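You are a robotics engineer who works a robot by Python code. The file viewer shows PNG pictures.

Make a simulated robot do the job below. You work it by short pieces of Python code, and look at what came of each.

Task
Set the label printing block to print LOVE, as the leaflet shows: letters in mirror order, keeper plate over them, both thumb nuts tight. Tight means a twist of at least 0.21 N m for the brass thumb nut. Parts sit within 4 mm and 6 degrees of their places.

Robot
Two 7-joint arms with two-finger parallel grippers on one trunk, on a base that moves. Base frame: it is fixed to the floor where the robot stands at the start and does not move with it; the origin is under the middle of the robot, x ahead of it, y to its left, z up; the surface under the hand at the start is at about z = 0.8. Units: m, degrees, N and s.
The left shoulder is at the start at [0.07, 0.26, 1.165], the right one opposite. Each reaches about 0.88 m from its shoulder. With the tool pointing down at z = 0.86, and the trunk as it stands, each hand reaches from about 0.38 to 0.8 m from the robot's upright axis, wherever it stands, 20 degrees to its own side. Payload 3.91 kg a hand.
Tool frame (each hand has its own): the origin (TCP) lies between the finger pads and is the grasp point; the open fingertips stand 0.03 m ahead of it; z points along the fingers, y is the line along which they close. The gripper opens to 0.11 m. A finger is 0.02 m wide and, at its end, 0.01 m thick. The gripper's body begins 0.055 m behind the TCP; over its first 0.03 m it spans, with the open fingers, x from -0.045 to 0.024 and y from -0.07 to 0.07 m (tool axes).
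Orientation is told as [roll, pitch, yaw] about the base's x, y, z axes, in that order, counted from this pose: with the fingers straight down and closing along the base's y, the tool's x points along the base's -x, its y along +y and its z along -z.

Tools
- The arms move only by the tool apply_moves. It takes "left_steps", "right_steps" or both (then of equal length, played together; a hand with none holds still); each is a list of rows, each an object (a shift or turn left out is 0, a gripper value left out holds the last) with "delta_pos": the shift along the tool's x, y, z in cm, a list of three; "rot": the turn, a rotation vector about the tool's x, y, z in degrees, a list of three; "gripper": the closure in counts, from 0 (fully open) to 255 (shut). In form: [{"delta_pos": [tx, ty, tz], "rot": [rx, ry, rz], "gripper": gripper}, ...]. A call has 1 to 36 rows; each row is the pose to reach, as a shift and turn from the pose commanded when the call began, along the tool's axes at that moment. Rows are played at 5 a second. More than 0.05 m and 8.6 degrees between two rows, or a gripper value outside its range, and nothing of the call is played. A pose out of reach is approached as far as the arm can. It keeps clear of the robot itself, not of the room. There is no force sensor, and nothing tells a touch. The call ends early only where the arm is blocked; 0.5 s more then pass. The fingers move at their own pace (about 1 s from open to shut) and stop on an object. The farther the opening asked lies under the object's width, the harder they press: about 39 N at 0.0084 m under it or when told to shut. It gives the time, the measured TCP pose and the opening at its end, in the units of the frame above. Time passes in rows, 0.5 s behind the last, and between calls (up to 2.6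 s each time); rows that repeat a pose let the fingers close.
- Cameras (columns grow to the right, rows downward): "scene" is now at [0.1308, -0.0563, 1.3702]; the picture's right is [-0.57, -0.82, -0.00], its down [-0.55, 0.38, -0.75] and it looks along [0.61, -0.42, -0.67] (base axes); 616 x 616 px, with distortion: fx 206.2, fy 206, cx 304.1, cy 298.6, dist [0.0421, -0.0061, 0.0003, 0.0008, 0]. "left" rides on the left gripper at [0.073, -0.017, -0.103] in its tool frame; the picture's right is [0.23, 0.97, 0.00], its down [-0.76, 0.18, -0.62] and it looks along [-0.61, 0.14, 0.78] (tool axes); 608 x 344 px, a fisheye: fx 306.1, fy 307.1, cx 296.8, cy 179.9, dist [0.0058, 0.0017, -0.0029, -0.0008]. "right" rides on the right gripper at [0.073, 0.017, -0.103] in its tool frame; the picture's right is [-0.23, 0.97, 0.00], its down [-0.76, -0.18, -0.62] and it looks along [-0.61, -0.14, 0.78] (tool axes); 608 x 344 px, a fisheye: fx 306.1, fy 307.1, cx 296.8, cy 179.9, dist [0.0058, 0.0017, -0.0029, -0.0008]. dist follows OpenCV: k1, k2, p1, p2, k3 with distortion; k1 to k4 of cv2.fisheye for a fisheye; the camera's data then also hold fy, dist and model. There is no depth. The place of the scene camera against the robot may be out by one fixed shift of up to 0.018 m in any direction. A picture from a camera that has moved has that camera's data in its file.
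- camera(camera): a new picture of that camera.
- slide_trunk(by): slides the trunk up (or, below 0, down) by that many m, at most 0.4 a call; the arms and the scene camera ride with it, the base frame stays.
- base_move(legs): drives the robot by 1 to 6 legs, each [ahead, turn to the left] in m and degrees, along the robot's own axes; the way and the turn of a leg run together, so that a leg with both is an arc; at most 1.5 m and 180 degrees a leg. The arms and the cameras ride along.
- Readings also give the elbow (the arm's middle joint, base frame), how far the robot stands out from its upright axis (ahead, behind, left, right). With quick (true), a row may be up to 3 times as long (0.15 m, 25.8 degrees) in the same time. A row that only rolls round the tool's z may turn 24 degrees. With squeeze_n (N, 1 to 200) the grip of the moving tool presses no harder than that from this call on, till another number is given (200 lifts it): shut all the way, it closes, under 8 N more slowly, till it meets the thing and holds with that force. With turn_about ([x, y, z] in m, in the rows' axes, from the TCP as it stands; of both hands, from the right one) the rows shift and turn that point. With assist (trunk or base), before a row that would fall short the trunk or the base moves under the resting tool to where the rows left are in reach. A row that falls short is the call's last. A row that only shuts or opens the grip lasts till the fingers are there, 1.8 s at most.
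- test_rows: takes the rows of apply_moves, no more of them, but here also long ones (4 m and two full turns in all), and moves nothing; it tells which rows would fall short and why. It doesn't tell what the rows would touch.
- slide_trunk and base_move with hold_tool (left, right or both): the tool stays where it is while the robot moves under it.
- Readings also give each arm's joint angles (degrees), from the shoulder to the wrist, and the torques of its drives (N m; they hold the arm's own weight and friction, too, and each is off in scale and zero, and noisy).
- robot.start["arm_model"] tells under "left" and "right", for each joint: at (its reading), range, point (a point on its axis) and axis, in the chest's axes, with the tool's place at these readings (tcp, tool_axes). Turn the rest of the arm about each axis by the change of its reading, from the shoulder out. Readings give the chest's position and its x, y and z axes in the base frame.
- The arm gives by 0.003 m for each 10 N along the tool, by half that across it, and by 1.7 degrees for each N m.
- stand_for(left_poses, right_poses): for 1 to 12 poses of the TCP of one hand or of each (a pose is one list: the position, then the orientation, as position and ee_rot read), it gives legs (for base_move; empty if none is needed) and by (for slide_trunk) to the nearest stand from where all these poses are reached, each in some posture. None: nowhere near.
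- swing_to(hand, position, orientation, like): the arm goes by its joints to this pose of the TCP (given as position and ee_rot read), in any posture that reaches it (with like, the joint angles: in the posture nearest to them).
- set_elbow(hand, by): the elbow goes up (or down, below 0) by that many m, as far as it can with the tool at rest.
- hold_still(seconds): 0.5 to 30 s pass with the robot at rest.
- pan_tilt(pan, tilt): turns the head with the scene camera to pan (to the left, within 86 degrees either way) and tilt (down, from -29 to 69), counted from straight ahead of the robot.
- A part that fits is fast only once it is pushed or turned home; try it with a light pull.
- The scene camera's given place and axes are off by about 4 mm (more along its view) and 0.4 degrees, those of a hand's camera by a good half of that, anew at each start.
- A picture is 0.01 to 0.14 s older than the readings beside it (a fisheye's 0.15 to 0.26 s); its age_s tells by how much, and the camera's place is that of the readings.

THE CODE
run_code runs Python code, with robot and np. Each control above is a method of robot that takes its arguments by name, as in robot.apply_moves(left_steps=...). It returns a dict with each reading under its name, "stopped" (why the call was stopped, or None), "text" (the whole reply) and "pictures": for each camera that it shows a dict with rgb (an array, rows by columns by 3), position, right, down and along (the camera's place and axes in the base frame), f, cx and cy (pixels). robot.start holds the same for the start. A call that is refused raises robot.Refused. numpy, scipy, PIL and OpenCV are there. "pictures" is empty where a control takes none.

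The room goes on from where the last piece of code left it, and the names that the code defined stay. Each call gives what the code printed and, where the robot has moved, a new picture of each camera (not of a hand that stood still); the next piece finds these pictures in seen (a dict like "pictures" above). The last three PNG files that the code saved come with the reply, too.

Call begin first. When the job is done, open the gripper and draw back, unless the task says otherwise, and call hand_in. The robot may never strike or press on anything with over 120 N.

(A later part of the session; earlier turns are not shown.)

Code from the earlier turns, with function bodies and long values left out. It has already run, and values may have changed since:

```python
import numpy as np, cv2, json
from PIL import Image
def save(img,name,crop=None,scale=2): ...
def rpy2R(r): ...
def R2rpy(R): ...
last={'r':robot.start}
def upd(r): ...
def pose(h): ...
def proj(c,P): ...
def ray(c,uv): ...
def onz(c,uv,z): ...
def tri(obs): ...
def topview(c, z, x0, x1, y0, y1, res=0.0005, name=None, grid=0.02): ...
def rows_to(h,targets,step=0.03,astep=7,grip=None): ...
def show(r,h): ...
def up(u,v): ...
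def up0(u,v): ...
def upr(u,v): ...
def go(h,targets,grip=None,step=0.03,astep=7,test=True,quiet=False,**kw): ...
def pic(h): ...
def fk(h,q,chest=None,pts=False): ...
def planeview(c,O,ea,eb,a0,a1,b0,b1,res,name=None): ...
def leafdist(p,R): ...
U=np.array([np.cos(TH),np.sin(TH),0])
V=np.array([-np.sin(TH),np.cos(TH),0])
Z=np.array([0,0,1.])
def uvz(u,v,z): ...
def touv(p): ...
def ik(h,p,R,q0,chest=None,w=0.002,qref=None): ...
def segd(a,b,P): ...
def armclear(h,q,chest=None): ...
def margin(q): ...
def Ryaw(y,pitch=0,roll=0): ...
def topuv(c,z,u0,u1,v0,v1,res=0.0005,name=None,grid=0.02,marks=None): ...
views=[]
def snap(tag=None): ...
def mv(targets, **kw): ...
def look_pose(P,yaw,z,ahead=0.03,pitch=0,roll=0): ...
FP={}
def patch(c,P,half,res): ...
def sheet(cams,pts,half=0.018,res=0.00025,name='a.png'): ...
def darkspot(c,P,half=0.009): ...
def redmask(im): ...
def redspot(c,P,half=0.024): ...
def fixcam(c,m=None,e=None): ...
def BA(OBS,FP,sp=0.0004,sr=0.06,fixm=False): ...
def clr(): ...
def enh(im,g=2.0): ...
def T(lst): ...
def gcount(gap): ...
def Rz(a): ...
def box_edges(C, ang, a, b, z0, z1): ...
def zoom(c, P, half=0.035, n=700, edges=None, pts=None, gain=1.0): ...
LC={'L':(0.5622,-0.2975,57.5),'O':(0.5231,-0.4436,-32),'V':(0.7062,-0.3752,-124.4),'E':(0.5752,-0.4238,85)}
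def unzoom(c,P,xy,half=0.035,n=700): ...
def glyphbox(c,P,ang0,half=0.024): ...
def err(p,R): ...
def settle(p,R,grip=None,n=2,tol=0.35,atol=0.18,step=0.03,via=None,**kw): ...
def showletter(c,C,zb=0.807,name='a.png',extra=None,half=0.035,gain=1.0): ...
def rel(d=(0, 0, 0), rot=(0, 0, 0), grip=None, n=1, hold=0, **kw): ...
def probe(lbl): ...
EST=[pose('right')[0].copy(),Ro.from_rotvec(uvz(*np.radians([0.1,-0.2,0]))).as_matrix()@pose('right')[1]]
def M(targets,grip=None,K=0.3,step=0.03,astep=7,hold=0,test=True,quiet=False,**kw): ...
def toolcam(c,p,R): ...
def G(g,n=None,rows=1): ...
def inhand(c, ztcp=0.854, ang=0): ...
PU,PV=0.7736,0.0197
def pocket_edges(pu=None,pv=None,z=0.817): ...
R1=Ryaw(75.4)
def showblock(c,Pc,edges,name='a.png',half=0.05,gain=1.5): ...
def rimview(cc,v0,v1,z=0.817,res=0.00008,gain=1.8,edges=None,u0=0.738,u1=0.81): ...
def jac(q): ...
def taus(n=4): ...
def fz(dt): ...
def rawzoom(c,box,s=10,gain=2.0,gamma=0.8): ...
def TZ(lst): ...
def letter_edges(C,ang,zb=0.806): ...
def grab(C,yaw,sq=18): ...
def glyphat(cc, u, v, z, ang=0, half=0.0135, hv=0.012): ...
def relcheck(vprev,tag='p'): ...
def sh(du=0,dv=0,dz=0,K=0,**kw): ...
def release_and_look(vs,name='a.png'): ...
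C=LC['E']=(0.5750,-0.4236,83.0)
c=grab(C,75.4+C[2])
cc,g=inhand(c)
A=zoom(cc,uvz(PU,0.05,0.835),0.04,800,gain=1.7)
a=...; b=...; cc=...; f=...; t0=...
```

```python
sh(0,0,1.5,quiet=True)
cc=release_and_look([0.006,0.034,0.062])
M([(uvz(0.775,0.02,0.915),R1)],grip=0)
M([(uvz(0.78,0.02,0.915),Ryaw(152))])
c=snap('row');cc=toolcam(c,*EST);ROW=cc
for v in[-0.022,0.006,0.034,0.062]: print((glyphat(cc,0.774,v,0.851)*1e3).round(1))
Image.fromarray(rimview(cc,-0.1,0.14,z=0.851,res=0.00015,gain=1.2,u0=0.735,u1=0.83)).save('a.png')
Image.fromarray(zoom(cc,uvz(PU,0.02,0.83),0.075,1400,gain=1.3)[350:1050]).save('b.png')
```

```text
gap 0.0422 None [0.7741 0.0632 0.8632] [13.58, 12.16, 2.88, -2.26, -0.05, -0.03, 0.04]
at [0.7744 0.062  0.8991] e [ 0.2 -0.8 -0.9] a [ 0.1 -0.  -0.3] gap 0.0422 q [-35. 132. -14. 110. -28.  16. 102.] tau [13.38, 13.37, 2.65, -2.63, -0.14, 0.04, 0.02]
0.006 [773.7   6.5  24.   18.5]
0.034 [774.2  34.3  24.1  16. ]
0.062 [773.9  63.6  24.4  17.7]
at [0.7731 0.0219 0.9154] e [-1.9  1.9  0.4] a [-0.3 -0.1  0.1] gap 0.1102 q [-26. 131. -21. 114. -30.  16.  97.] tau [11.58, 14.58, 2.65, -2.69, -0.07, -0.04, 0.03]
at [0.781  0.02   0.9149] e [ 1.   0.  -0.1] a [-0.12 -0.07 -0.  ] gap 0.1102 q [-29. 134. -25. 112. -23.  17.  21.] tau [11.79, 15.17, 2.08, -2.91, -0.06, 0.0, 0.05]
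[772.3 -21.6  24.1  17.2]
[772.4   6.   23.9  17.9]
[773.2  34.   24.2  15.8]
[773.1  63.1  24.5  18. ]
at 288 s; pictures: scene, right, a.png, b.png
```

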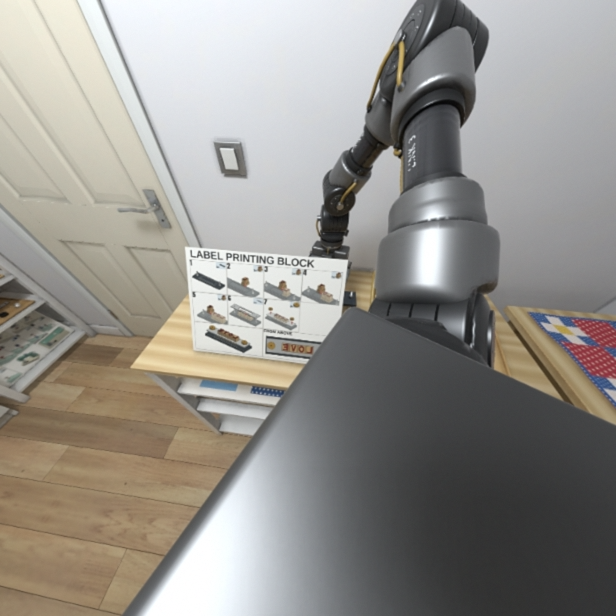

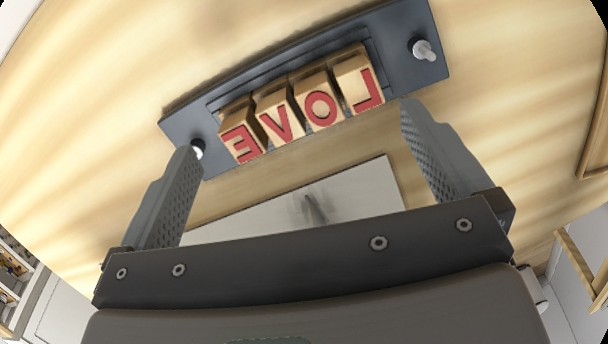

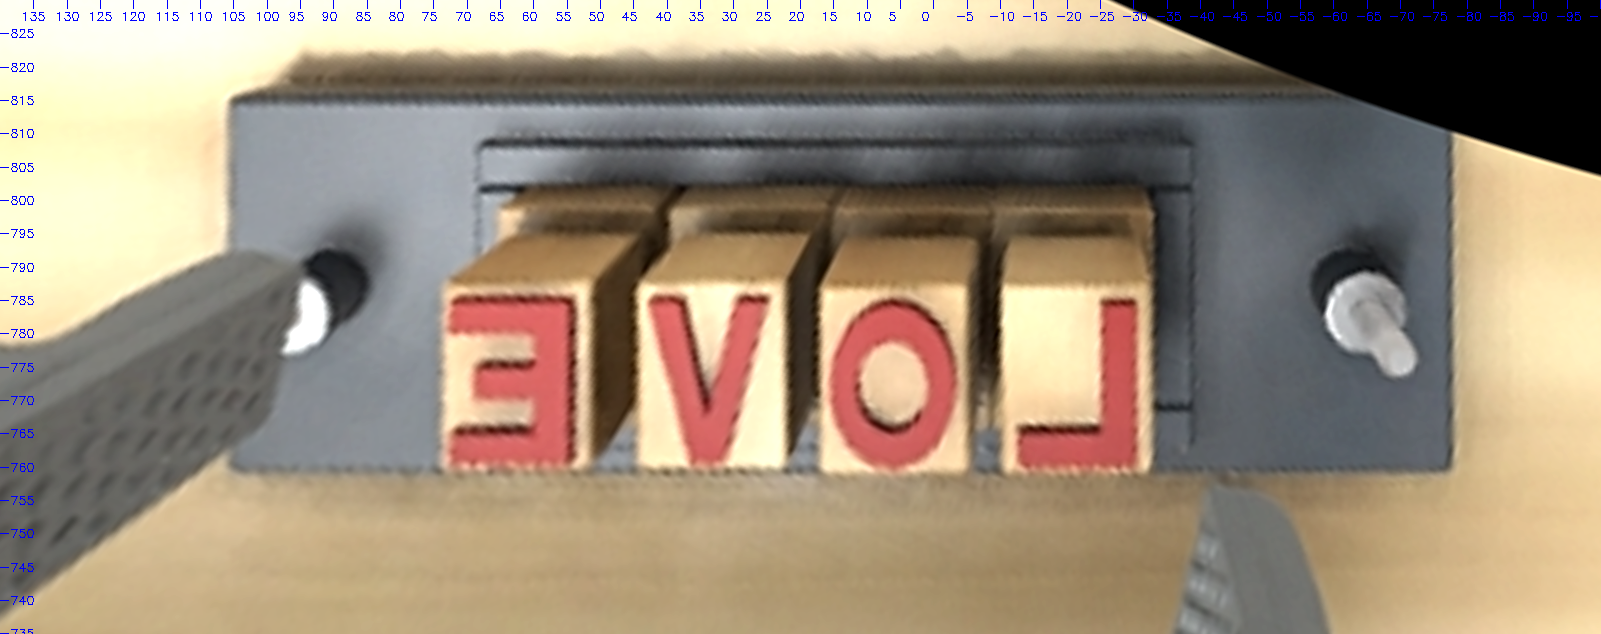

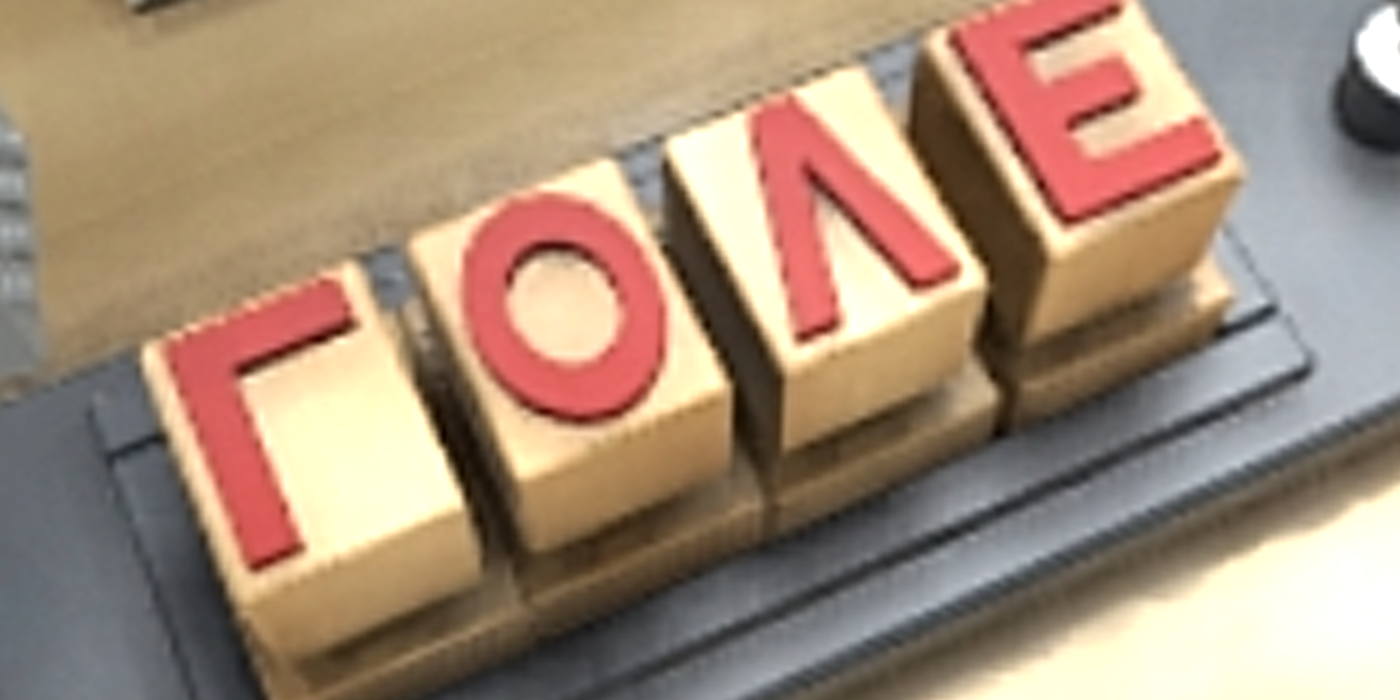

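```python
M([(uvz(0.775,0.02,0.93),R1)]);M([(uvz(0.775,-0.2,0.94),R1)])
hA,hB=touv(FP['hA']),touv(FP['hB']);pc=(hA+hB)/2;pang=np.degrees(np.arctan2(hB[1]-hA[1],hB[0]-hA[0]));print(pc,pang,np.linalg.norm(hB-hA))
# look across the plate first
M([(uvz(pc[0],pc[1]+0.005,0.93),Ryaw(75.4+pang))],grip=0)
c=snap('plate');cc=toolcam(c,*EST);PL1=cc
e1=uvz(np.cos(np.radians(pang)),np.sin(np.radians(pang)),0);e2=np.cross(Z,e1);PC=uvz(*pc)
ims=[planeview(k,PC,e1,e2,-0.125,0.125,-0.04,0.04,0.00016) for k in(cc,fixcam(views[0]),fixcam(views[7]))]
for im in ims:
    for x in np.arange(-0.12,0.121,0.01):
        q=int(round((x+0.125)/0.00016));cv2.line(im,(q,0),(q,8),(0,0,255),1);cv2.putText(im,'%.0f'%(x*1e3),(q-12,20),0,0.4,(0,0,255),1)
    for y in np.arange(-0.03,0.031,0.01):
        q=int(round((0.04-y)/0.00016));cv2.line(im,(0,q),(8,q),(0,0,255),1);cv2.putText(im,'%.0f'%(y*1e3),(10,q+4),0,0.4,(0,0,255),1)
Image.fromarray(np.vstack(ims)).save('a.png')
```

```text
at [0.7746 0.0201 0.9298] e [-0.4  0.1 -0.2] a [-0.  -0.1 -0.2] gap 0.1102 q [-22. 130. -21. 114. -34.  17.  96.] tau [10.29, 15.47, 3.66, -3.03, -0.12, -0.04, -0.02]
at [ 0.7749 -0.2011  0.941 ] e [-0.1 -1.1  1. ] a [ 0.  -0.1 -0. ] gap 0.1102 q [  7. 131. -70. 114. -24.  20.  69.] tau [1.2, 19.65, 2.54, -2.83, -0.17, -0.09, 0.07]
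[ 0.71945351 -0.46676093  0.81515961] -13.45076112030775 0.1855806359635225
at [ 0.7194 -0.4591  0.9295] e [-0.1  2.7 -0.5] a [ 0.07 -0.12  0.05] gap 0.1102 q [  31.  132. -117.   93.  -11.   33.   52.] tau [-8.84, 18.13, 1.03, -4.41, -0.14, -0.11, 0.08]
at 296 s; pictures: scene, right, a.png
```

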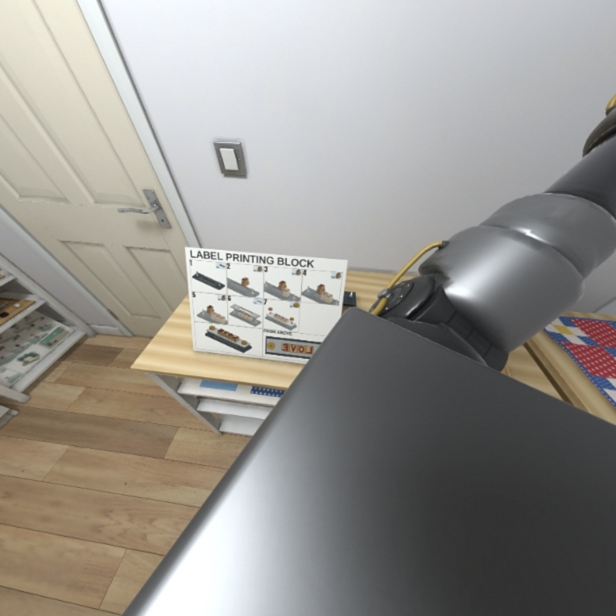

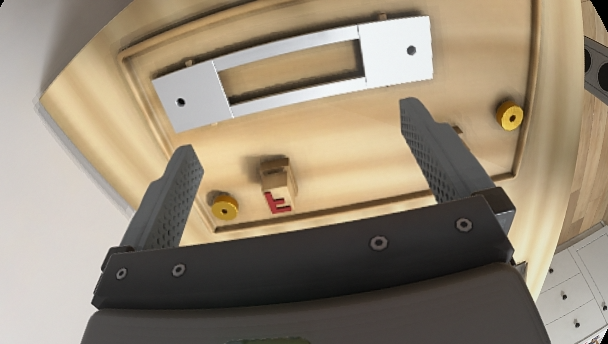

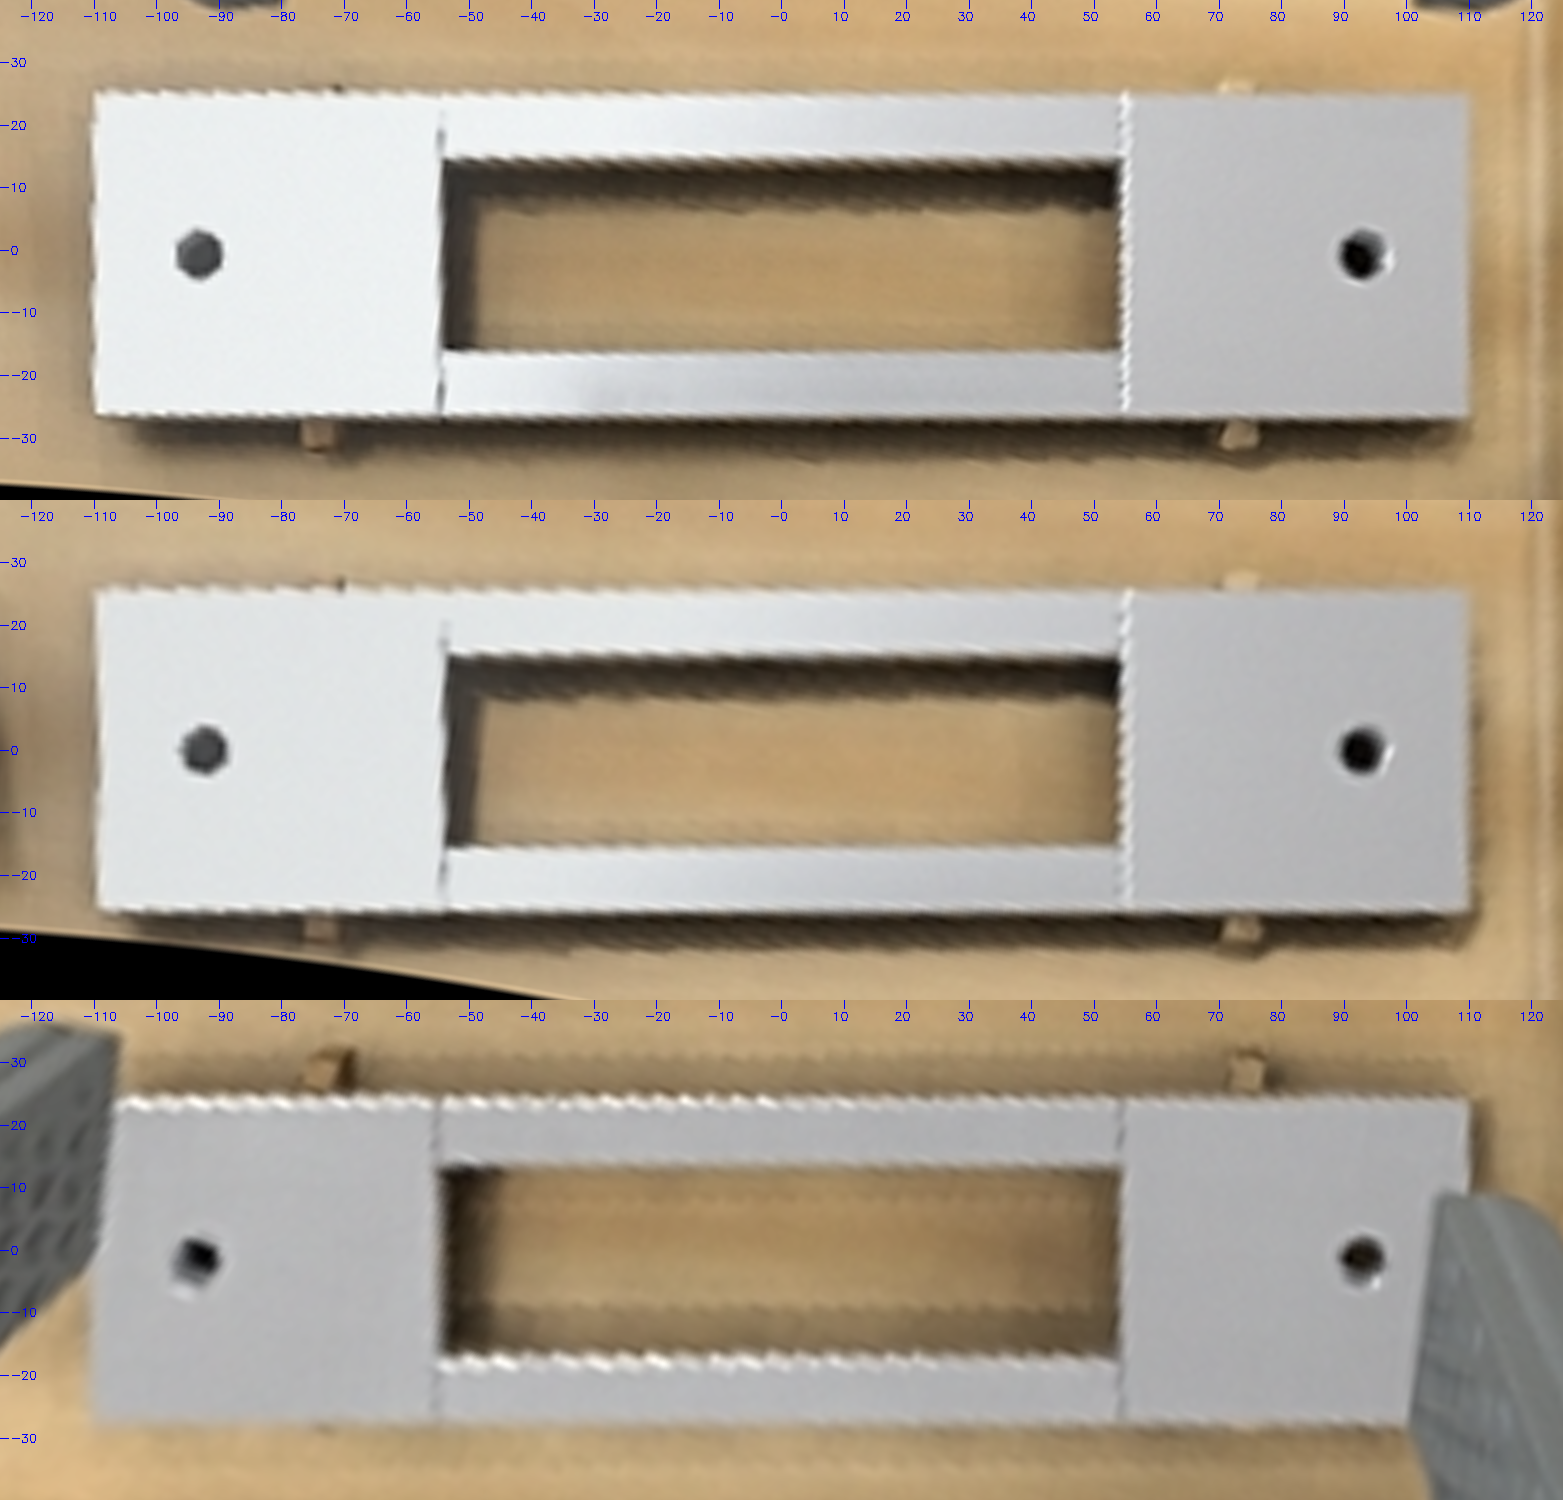

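```python
PC=PC-0.0007*e2;pc=touv(PC);print(pc)
RP=Ryaw(151.95)
def plate_edges(pc,ang,zt,th=0.0035):
    E=box_edges(pc,ang,0.22,0.051,zt-th,zt)+box_edges(pc,ang,0.1095,0.0305,zt,zt)
    out=[]
    for p,q in E:
        out.append((p,q))
    return out
M([(uvz(pc[0],pc[1],0.92),RP)],grip=gcount(0.064))
M([(uvz(pc[0],pc[1],0.89),RP)])
M([(uvz(pc[0],pc[1],0.862),RP)],step=0.012)
c=snap('plate');cc=toolcam(c,*EST)
def plateview(cc,O,e1,e2,a0,a1,res=0.00012,gain=1.0,b=0.05):
    im=np.ascontiguousarray(np.clip(planeview(cc,O,e1,e2,a0,a1,-b,b,res)*gain,0,255).astype(np.uint8))
    for x in np.arange(np.ceil(a0/0.01)*0.01,a1,0.01):
        q=int(round((x-a0)/res));cv2.line(im,(q,0),(q,8),(0,0,255),1);cv2.putText(im,'%.0f'%(x*1e3),(q-12,20),0,0.4,(0,0,255),1)
    for y in np.arange(-0.04,0.041,0.01):
        q=int(round((b-y)/res));cv2.line(im,(0,q),(8,q),(0,0,255),1);cv2.putText(im,'%.0f'%(y*1e3),(10,q+4),0,0.4,(0,0,255),1)
    for (A,B) in[(0.11,0.0255),(0.05475,0.01525)]:
        for x in np.arange(-A,A+1e-6,0.002):
            for s in(-1,1): cv2.circle(im,(int(round((x-a0)/res)),int(round((b-s*B)/res))),1,(0,255,0),-1)
        for y in np.arange(-B,B+1e-6,0.002):
            for s in(-1,1): cv2.circle(im,(int(round((s*A-a0)/res)),int(round((b-y)/res))),1,(0,255,0),-1)
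    return im
Image.fromarray(plateview(cc,PC,e1,e2,-0.1,0.09,b=0.06)).save('a.png')
```

```text
[ 0.71929069 -0.46744173  0.81515961]
at [ 0.7198 -0.4687  0.9204] e [ 0.5 -1.3  0.4] a [-0.07  0.12  0.05] gap 0.0638 q [  17.  125. -126.   91.   15.   33.  -26.] tau [-6.28, 21.08, -1.98, -5.15, -0.15, -0.13, 0.06]
at [ 0.72   -0.468   0.8889] e [ 0.7 -0.6 -1.1] a [0.02 0.1  0.05] gap 0.0638 q [  20.  122. -128.   90.   15.   30.  -26.] tau [-7.38, 21.77, -1.77, -3.98, -0.07, -0.11, 0.02]
at [ 0.7198 -0.4673  0.8621] e [0.6 0.1 0.1] a [0.02 0.1  0.05] gap 0.0638 q [  23.  119. -131.   89.   15.   28.  -26.] tau [-7.41, 21.52, -1.85, -3.79, -0.11, -0.14, 0.02]
at 302 s; pictures: scene, right, a.png
```

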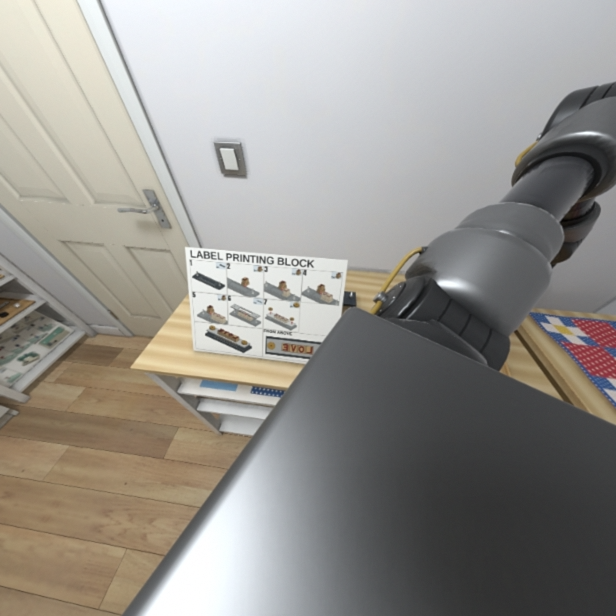

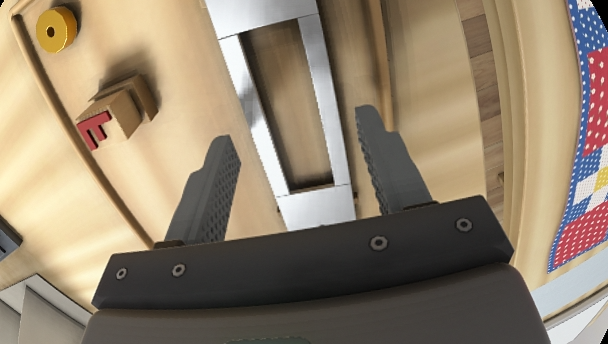

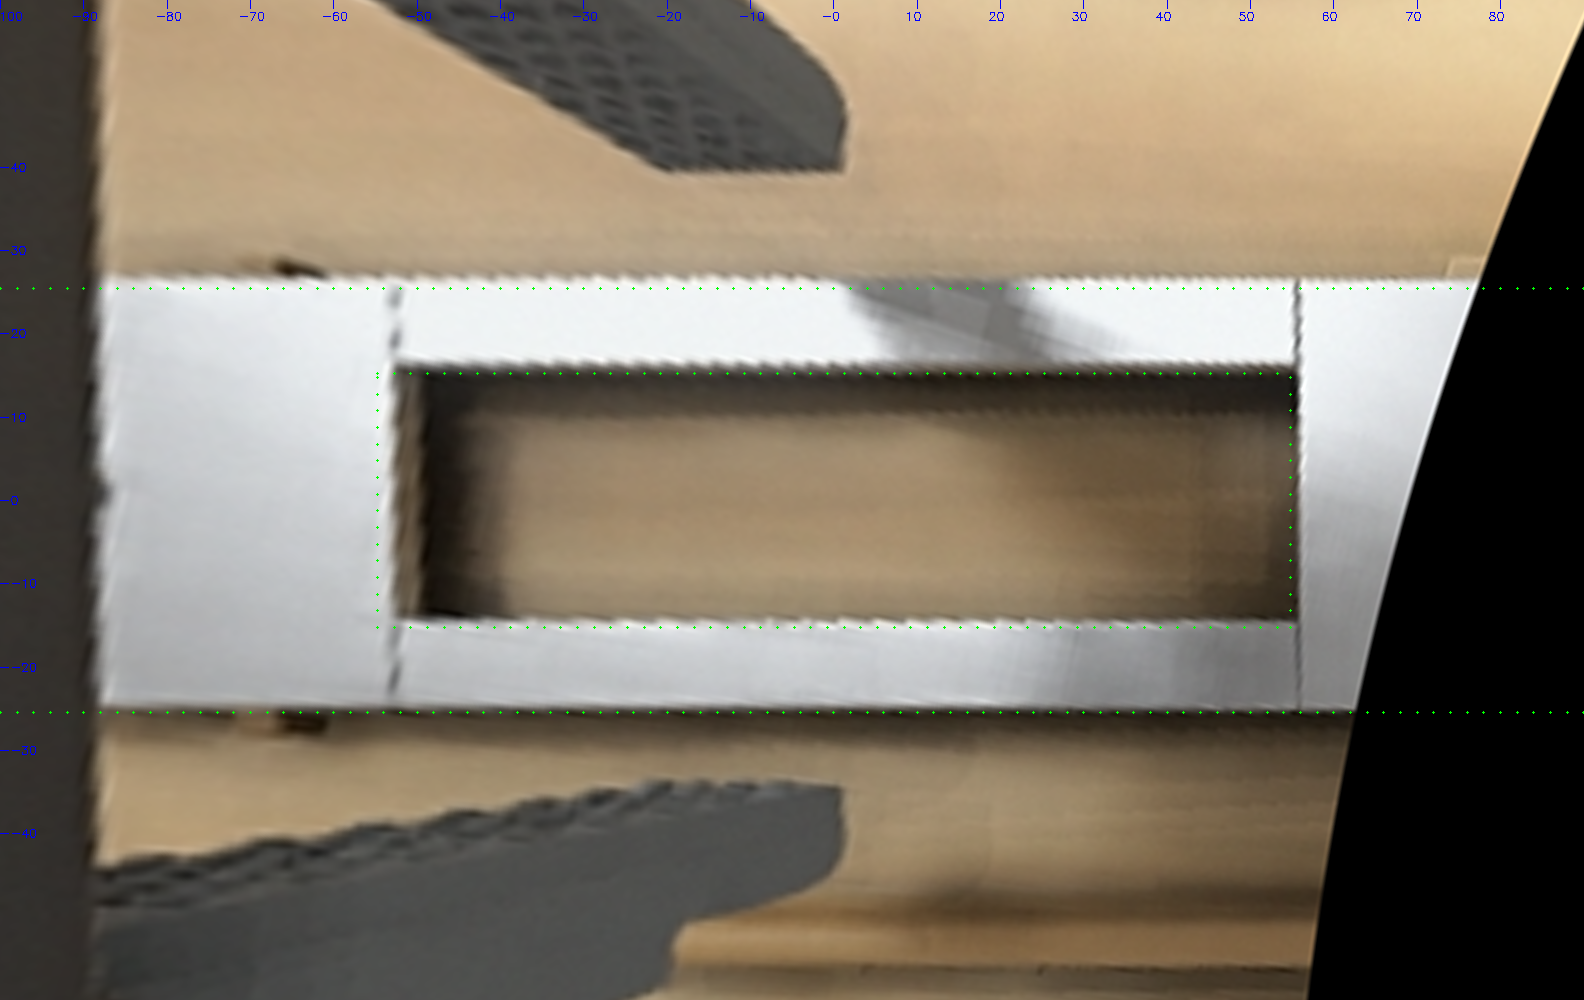

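```python
PC=PC+0.001*e2+0.001*e1;pc=touv(PC)
M([(uvz(pc[0],pc[1],0.846),RP)],step=0.008,K=0.15)
t0=taus(2)
M([(uvz(pc[0],pc[1],0.8385),RP)],step=0.003,K=0);print('Fz',fz(taus(2)-t0).round(1))
G(255,30,4)
c=snap('plate');ZG=touv(EST[0])[2]
def plate_inhand(c,dz=0.0238,gain=1.0):
    cc=toolcam(c,uvz(0,0,0.9),R1)
    return plateview(cc,uvz(0,0,0.9-dz),-V,U,-0.08,0.08,res=0.0001,gain=gain,b=0.04)
A=plate_inhand(c)
M([(uvz(pc[0],pc[1],0.85),RP)],step=0.004,K=0)
M([(uvz(pc[0],pc[1],0.875),RP)],step=0.008)
c=snap('plate')
Image.fromarray(np.vstack([A,plate_inhand(c)])).save('a.png')
```

```text
at [ 0.7206 -0.4663  0.8471] e [0.1 0.4 1.1] a [0.02 0.1  0.05] gap 0.0638 q [  25.  117. -132.   88.   15.   26.  -26.] tau [-6.73, 20.33, -2.21, -3.96, -0.14, -0.11, 0.03]
at [ 0.7196 -0.4673  0.8391] e [-0.9 -0.6  0.6] a [0.02 0.1  0.05] gap 0.0638 q [  26.  116. -133.   87.   15.   26.  -25.] tau [-6.76, 20.88, -2.21, -3.75, 0.04, -0.14, -0.03]
Fz 0.1
gap 0.0511 None [ 0.7198 -0.4676  0.8391] [-6.91, 20.85, -2.07, -3.76, 0.0, -0.11, 0.09]
at [ 0.721  -0.466   0.8497] e [ 0.6  0.7 -0.3] a [-0.07  0.12  0.05] gap 0.0511 q [  25.  117. -132.   88.   15.   27.  -26.] tau [-6.74, 21.44, -2.36, -4.15, -0.01, 0.0, 0.05]
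at [ 0.7212 -0.4676  0.8742] e [ 0.7 -0.9 -0.8] a [-0.07  0.12  0.05] gap 0.0511 q [  22.  120. -129.   89.   14.   29.  -26.] tau [-6.81, 21.53, -1.83, -4.5, -0.05, 0.01, 0.04]
at 311 s; pictures: scene, right, a.png
```

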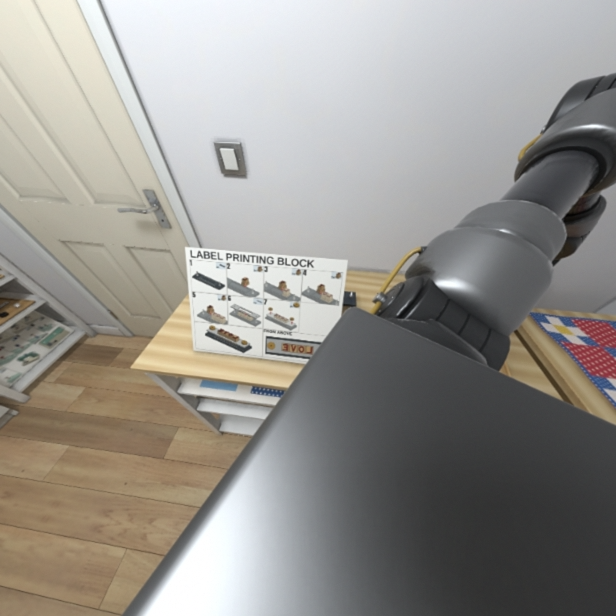

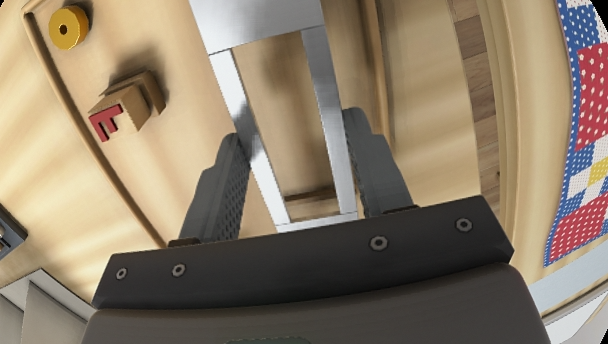

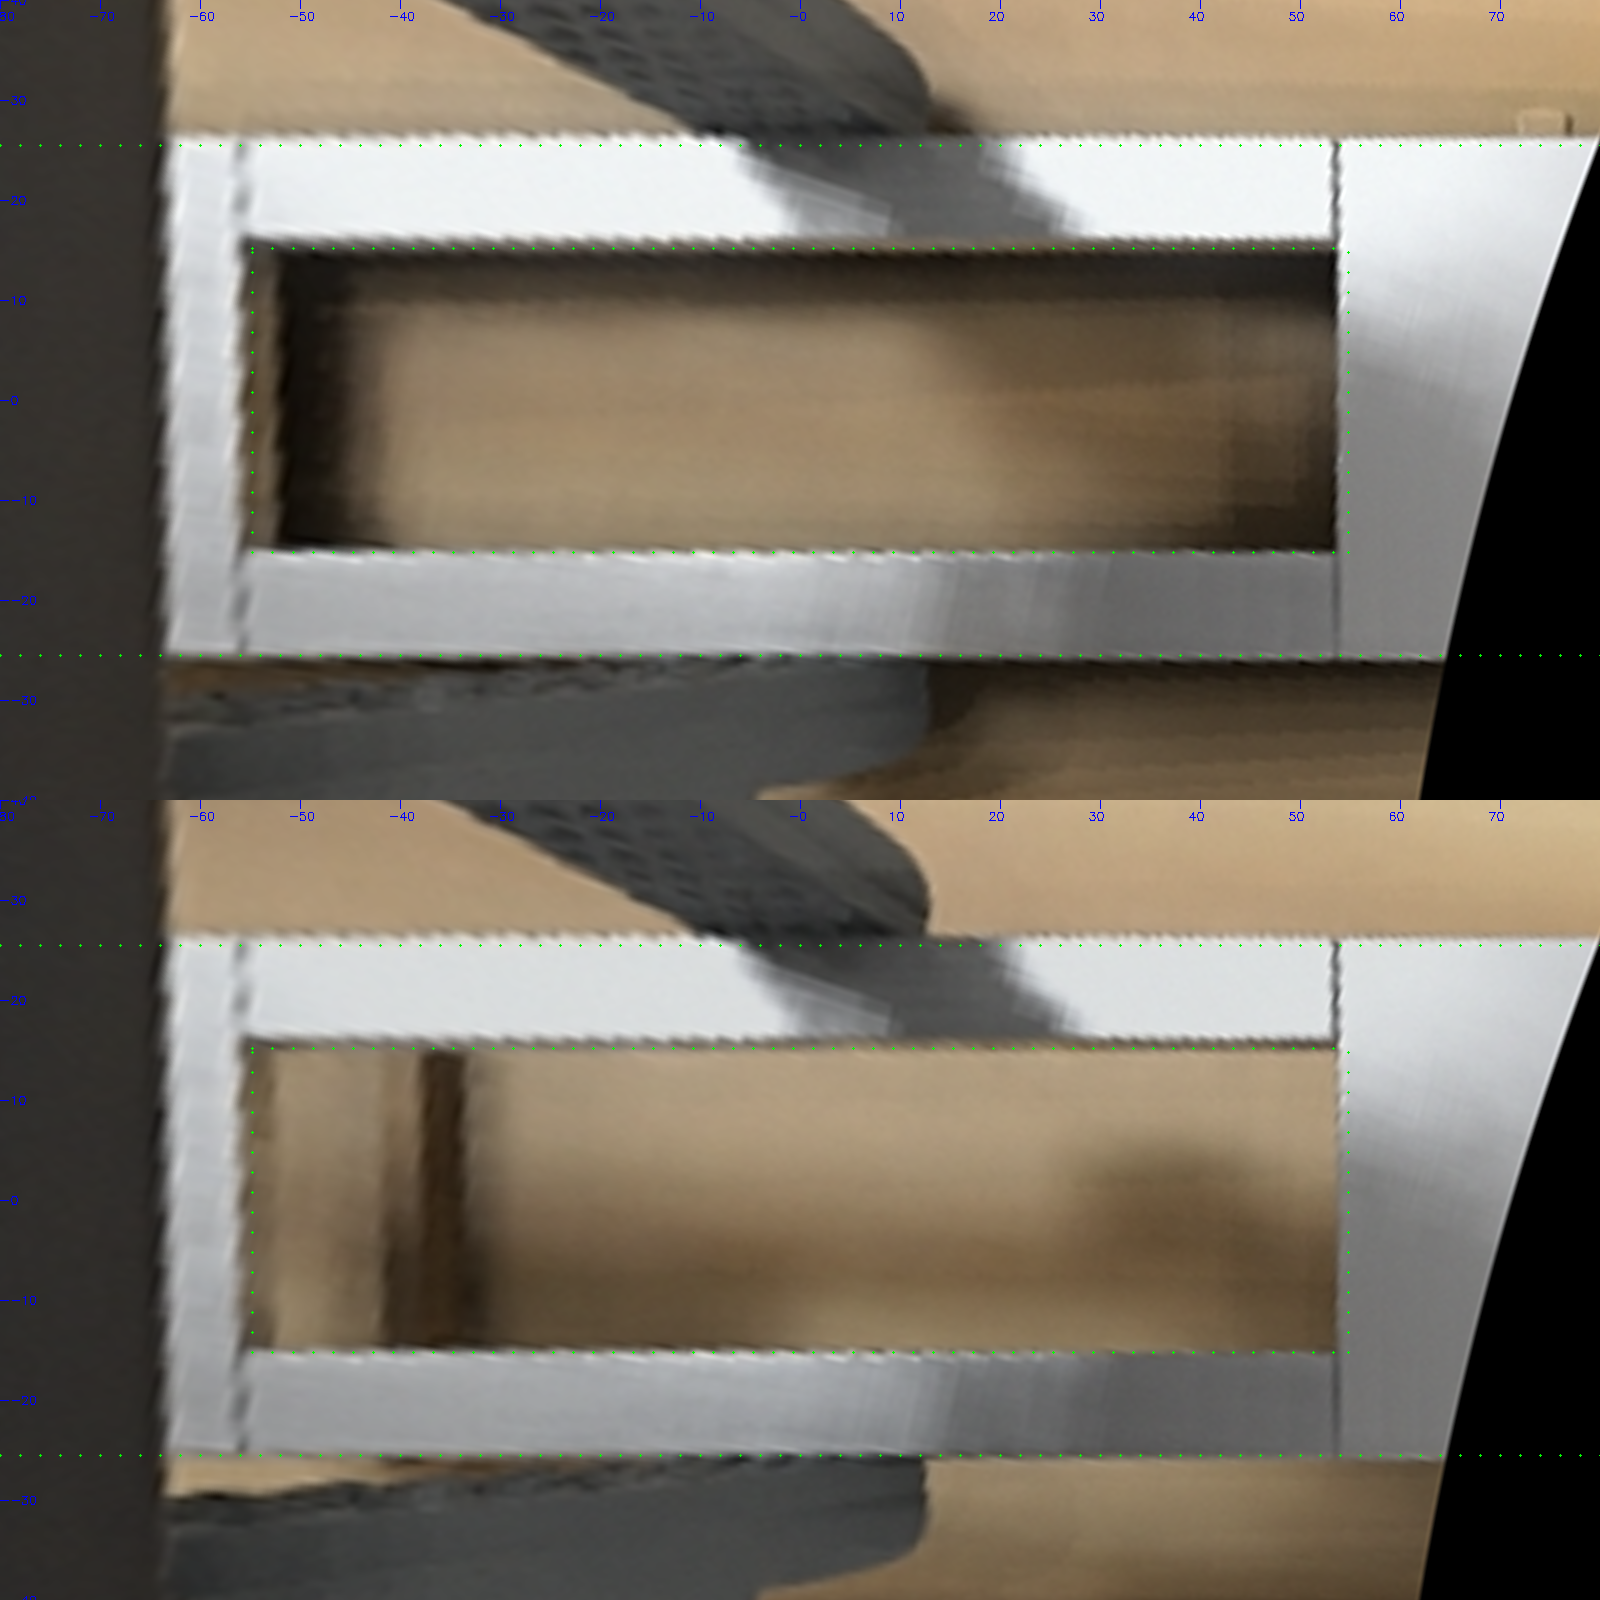

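```python
M([(uvz(pc[0],pc[1],0.925),RP)],step=0.02)
M([(uvz(0.75,-0.30,0.93),Ryaw(100)),(uvz(0.7738,-0.2,0.93),R1)],step=0.02,astep=5)
M([(uvz(0.7738,0.019,0.92),R1)],step=0.02);clr()
M([(uvz(0.7738,0.019,0.90),R1)],step=0.01)
M([(uvz(0.7738,0.019,0.886),R1)],step=0.007)
c=snap('plate');cc=toolcam(c,*EST);print(touv(EST[0]))
for v in[-0.022,0.006,0.034,0.062]:
    try: print((glyphat(cc,0.774,v,0.851)*1e3).round(1))
    except Exception as e: print(e)
Image.fromarray(plate_inhand(c)).save('a.png')
Image.fromarray(rimview(cc,-0.065,0.095,z=0.849,res=0.0001,gain=1.1,u0=0.73,u1=0.82)).save('b.png')
```

```text
at [ 0.7191 -0.4677  0.9245] e [-1.4 -1.  -0.5] a [-0.07  0.12  0.05] gap 0.0511 q [  17.  126. -126.   92.   14.   33.  -27.] tau [-6.38, 21.22, -2.21, -5.24, -0.05, -0.06, 0.04]
at [ 0.774  -0.2     0.9298] e [ 0.2  0.  -0.2] a [-0.3  0.1  0.2] gap 0.0511 q [  2. 131. -70. 114. -18.  19.  70.] tau [2.72, 19.81, 1.58, -3.62, 0.02, 0.05, 0.01]
at [0.7747 0.0199 0.9205] e [0.9 0.9 0.5] a [ 0.4  0.2 -0.3] gap 0.0511 q [-25. 131. -22. 114. -30.  16.  97.] tau [11.54, 15.49, 2.85, -2.47, 0.03, -0.1, 0.0]
   leaflet clearance of axes: upper 0.253 fore 0.155 wrist 0.129 hand 0.121 cam 0.115 elbow [ 0.682 -0.111  1.369] j5 [0.754 0.014 1.184]
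at [0.7745 0.0184 0.8987] e [ 0.7 -0.6 -1.3] a [ 0.1  0.2 -0.2] gap 0.0511 q [-28. 129. -21. 113. -29.  14.  97.] tau [11.78, 15.08, 2.79, -2.48, -0.05, -0.06, -0.02]
at [0.7737 0.0193 0.8867] e [-0.1  0.3  0.7] a [-0.1 -0.4 -0.1] gap 0.0511 q [-31. 129. -21. 113. -27.  12.  98.] tau [12.13, 15.29, 2.64, -2.11, -0.13, 0.04, 0.0]
[0.7737792  0.01907667 0.88621   ]
[774.  -21.1  23.9  18. ]
[774.    6.6  23.1  18.5]
[773.8  34.2  24.4  16.4]
[773.8  64.   25.   18.4]
at 321 s; pictures: scene, right, a.png, b.png
```

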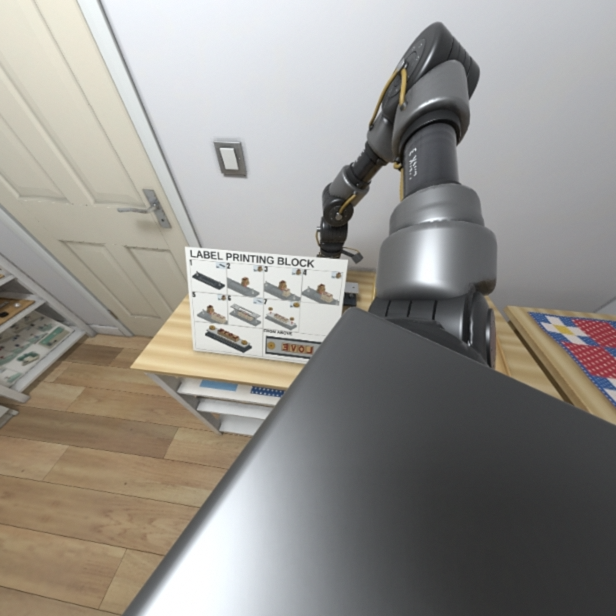

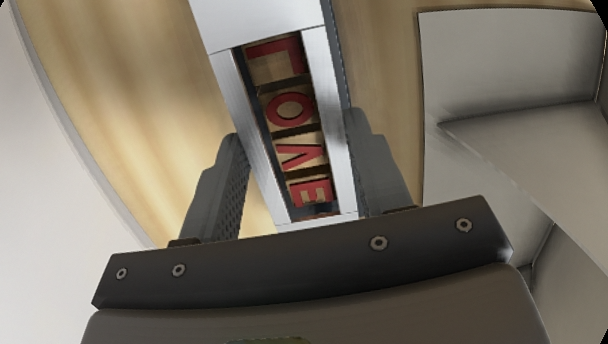

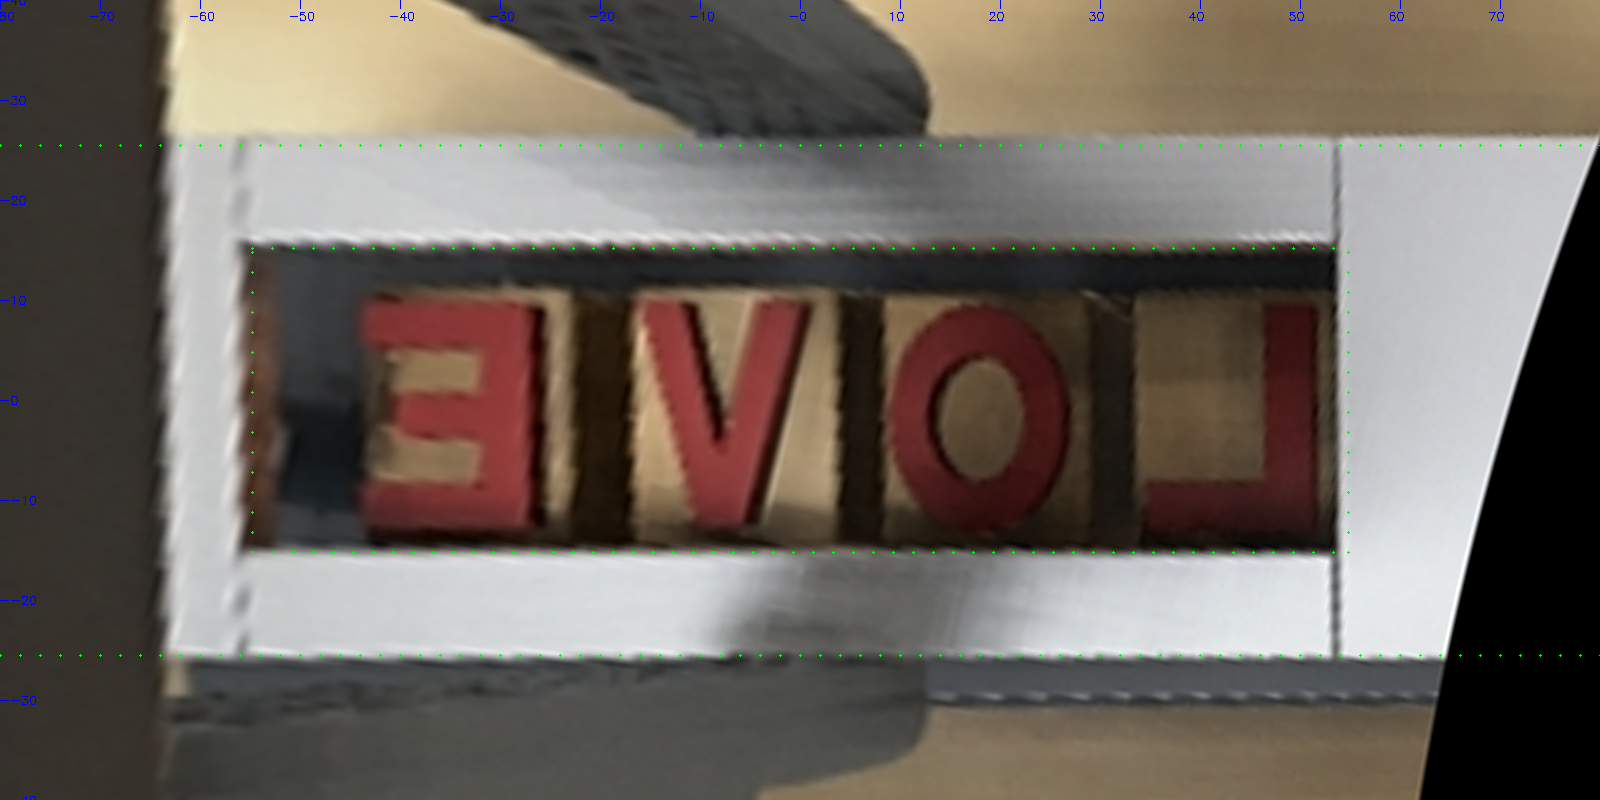

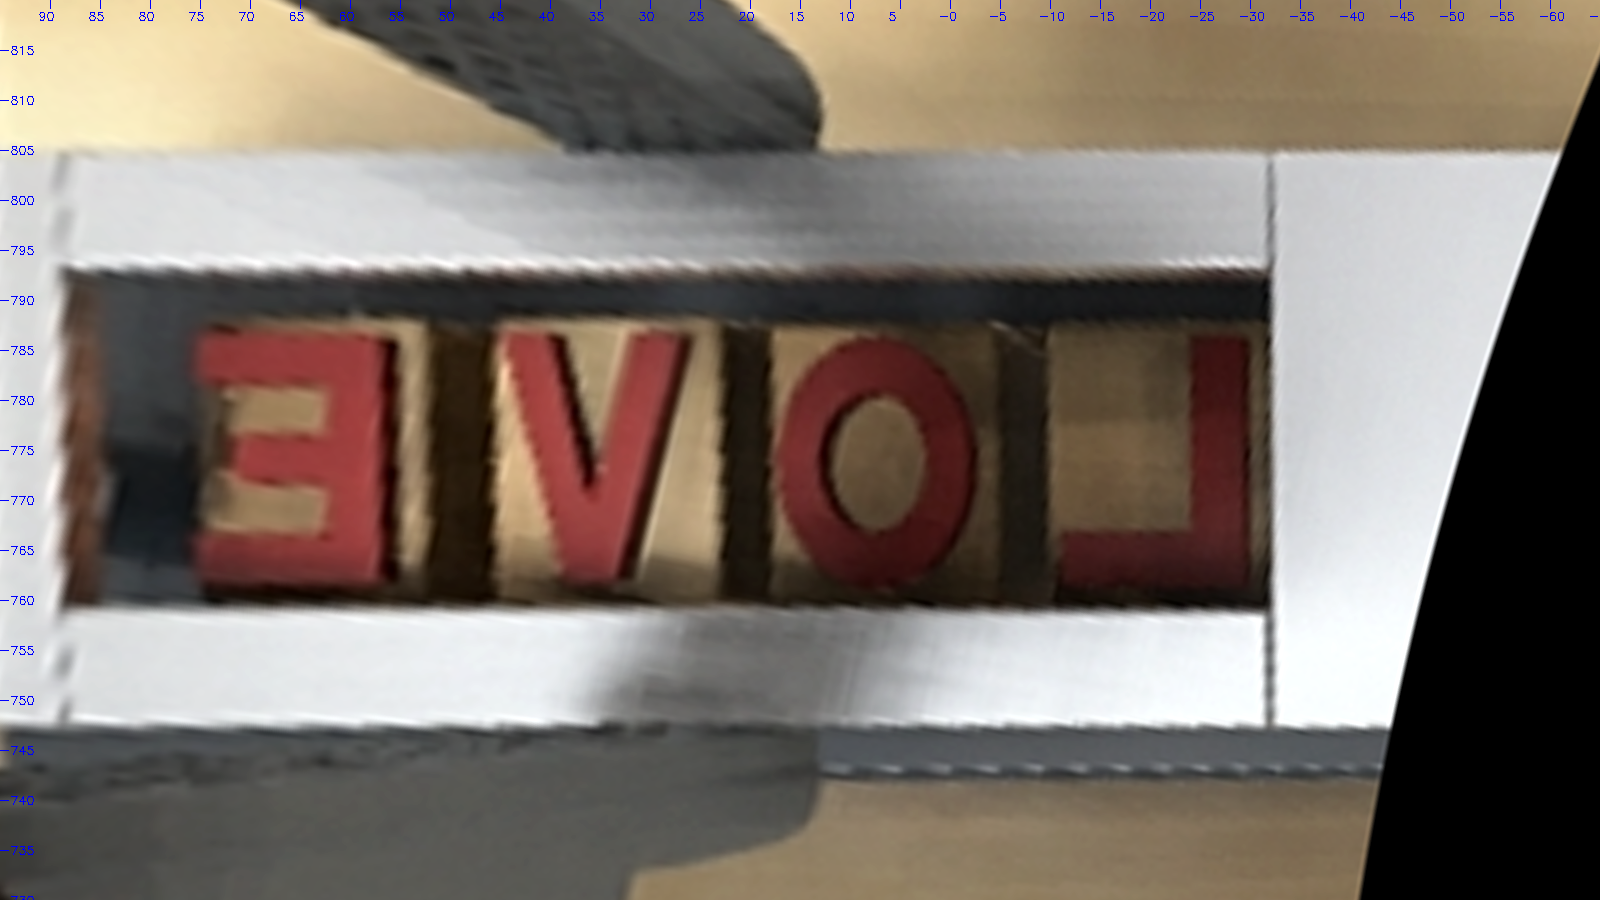

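```python
M([(uvz(0.7735,0.0203,0.880),R1)],K=0,step=0.003)
t0=taus(3)
c=snap('plate');A=plate_inhand(c,gain=1.3)
for i in range(3):
    sh(0,0,-2.5);f=fz(taus(2)-t0);print('   Fz',f.round(1))
    if f>3: break
c=snap('plate')
Image.fromarray(np.vstack([A,plate_inhand(c,gain=1.3)])).save('a.png')
```

```text
at [0.7765 0.021  0.8807] e [3.  0.7 0.7] a [-0.3 -0.3 -0.2] gap 0.0511 q [-32. 129. -20. 113. -27.  12.  98.] tau [11.8, 14.53, 2.91, -2.44, -0.03, -0.12, 0.03]
at [0.7736 0.0214 0.8775] e [ 0.1  1.1 -0. ] a [-0.2 -0.3 -0.2] gap 0.0511 q [-32. 128. -20. 113. -27.  12.  98.] tau [11.95, 14.5, 2.76, -2.11, -0.13, -0.07, 0.1]
   Fz 0.1
at [0.7744 0.0215 0.8755] e [0.9 1.2 0.5] a [-0.3 -0.3 -0.2] gap 0.0511 q [-33. 128. -19. 112. -27.  11.  98.] tau [11.65, 14.34, 3.08, -2.23, 0.0, -0.09, 0.01]
   Fz 0.0
at [0.7743 0.0202 0.8726] e [ 0.8 -0.1  0.1] a [-0.2 -0.3 -0.2] gap 0.0511 q [-33. 128. -19. 112. -27.  11.  98.] tau [11.63, 14.23, 3.08, -2.4, 0.0, 0.06, -0.01]
   Fz 0.2
at 329 s; pictures: scene, right, a.png
```

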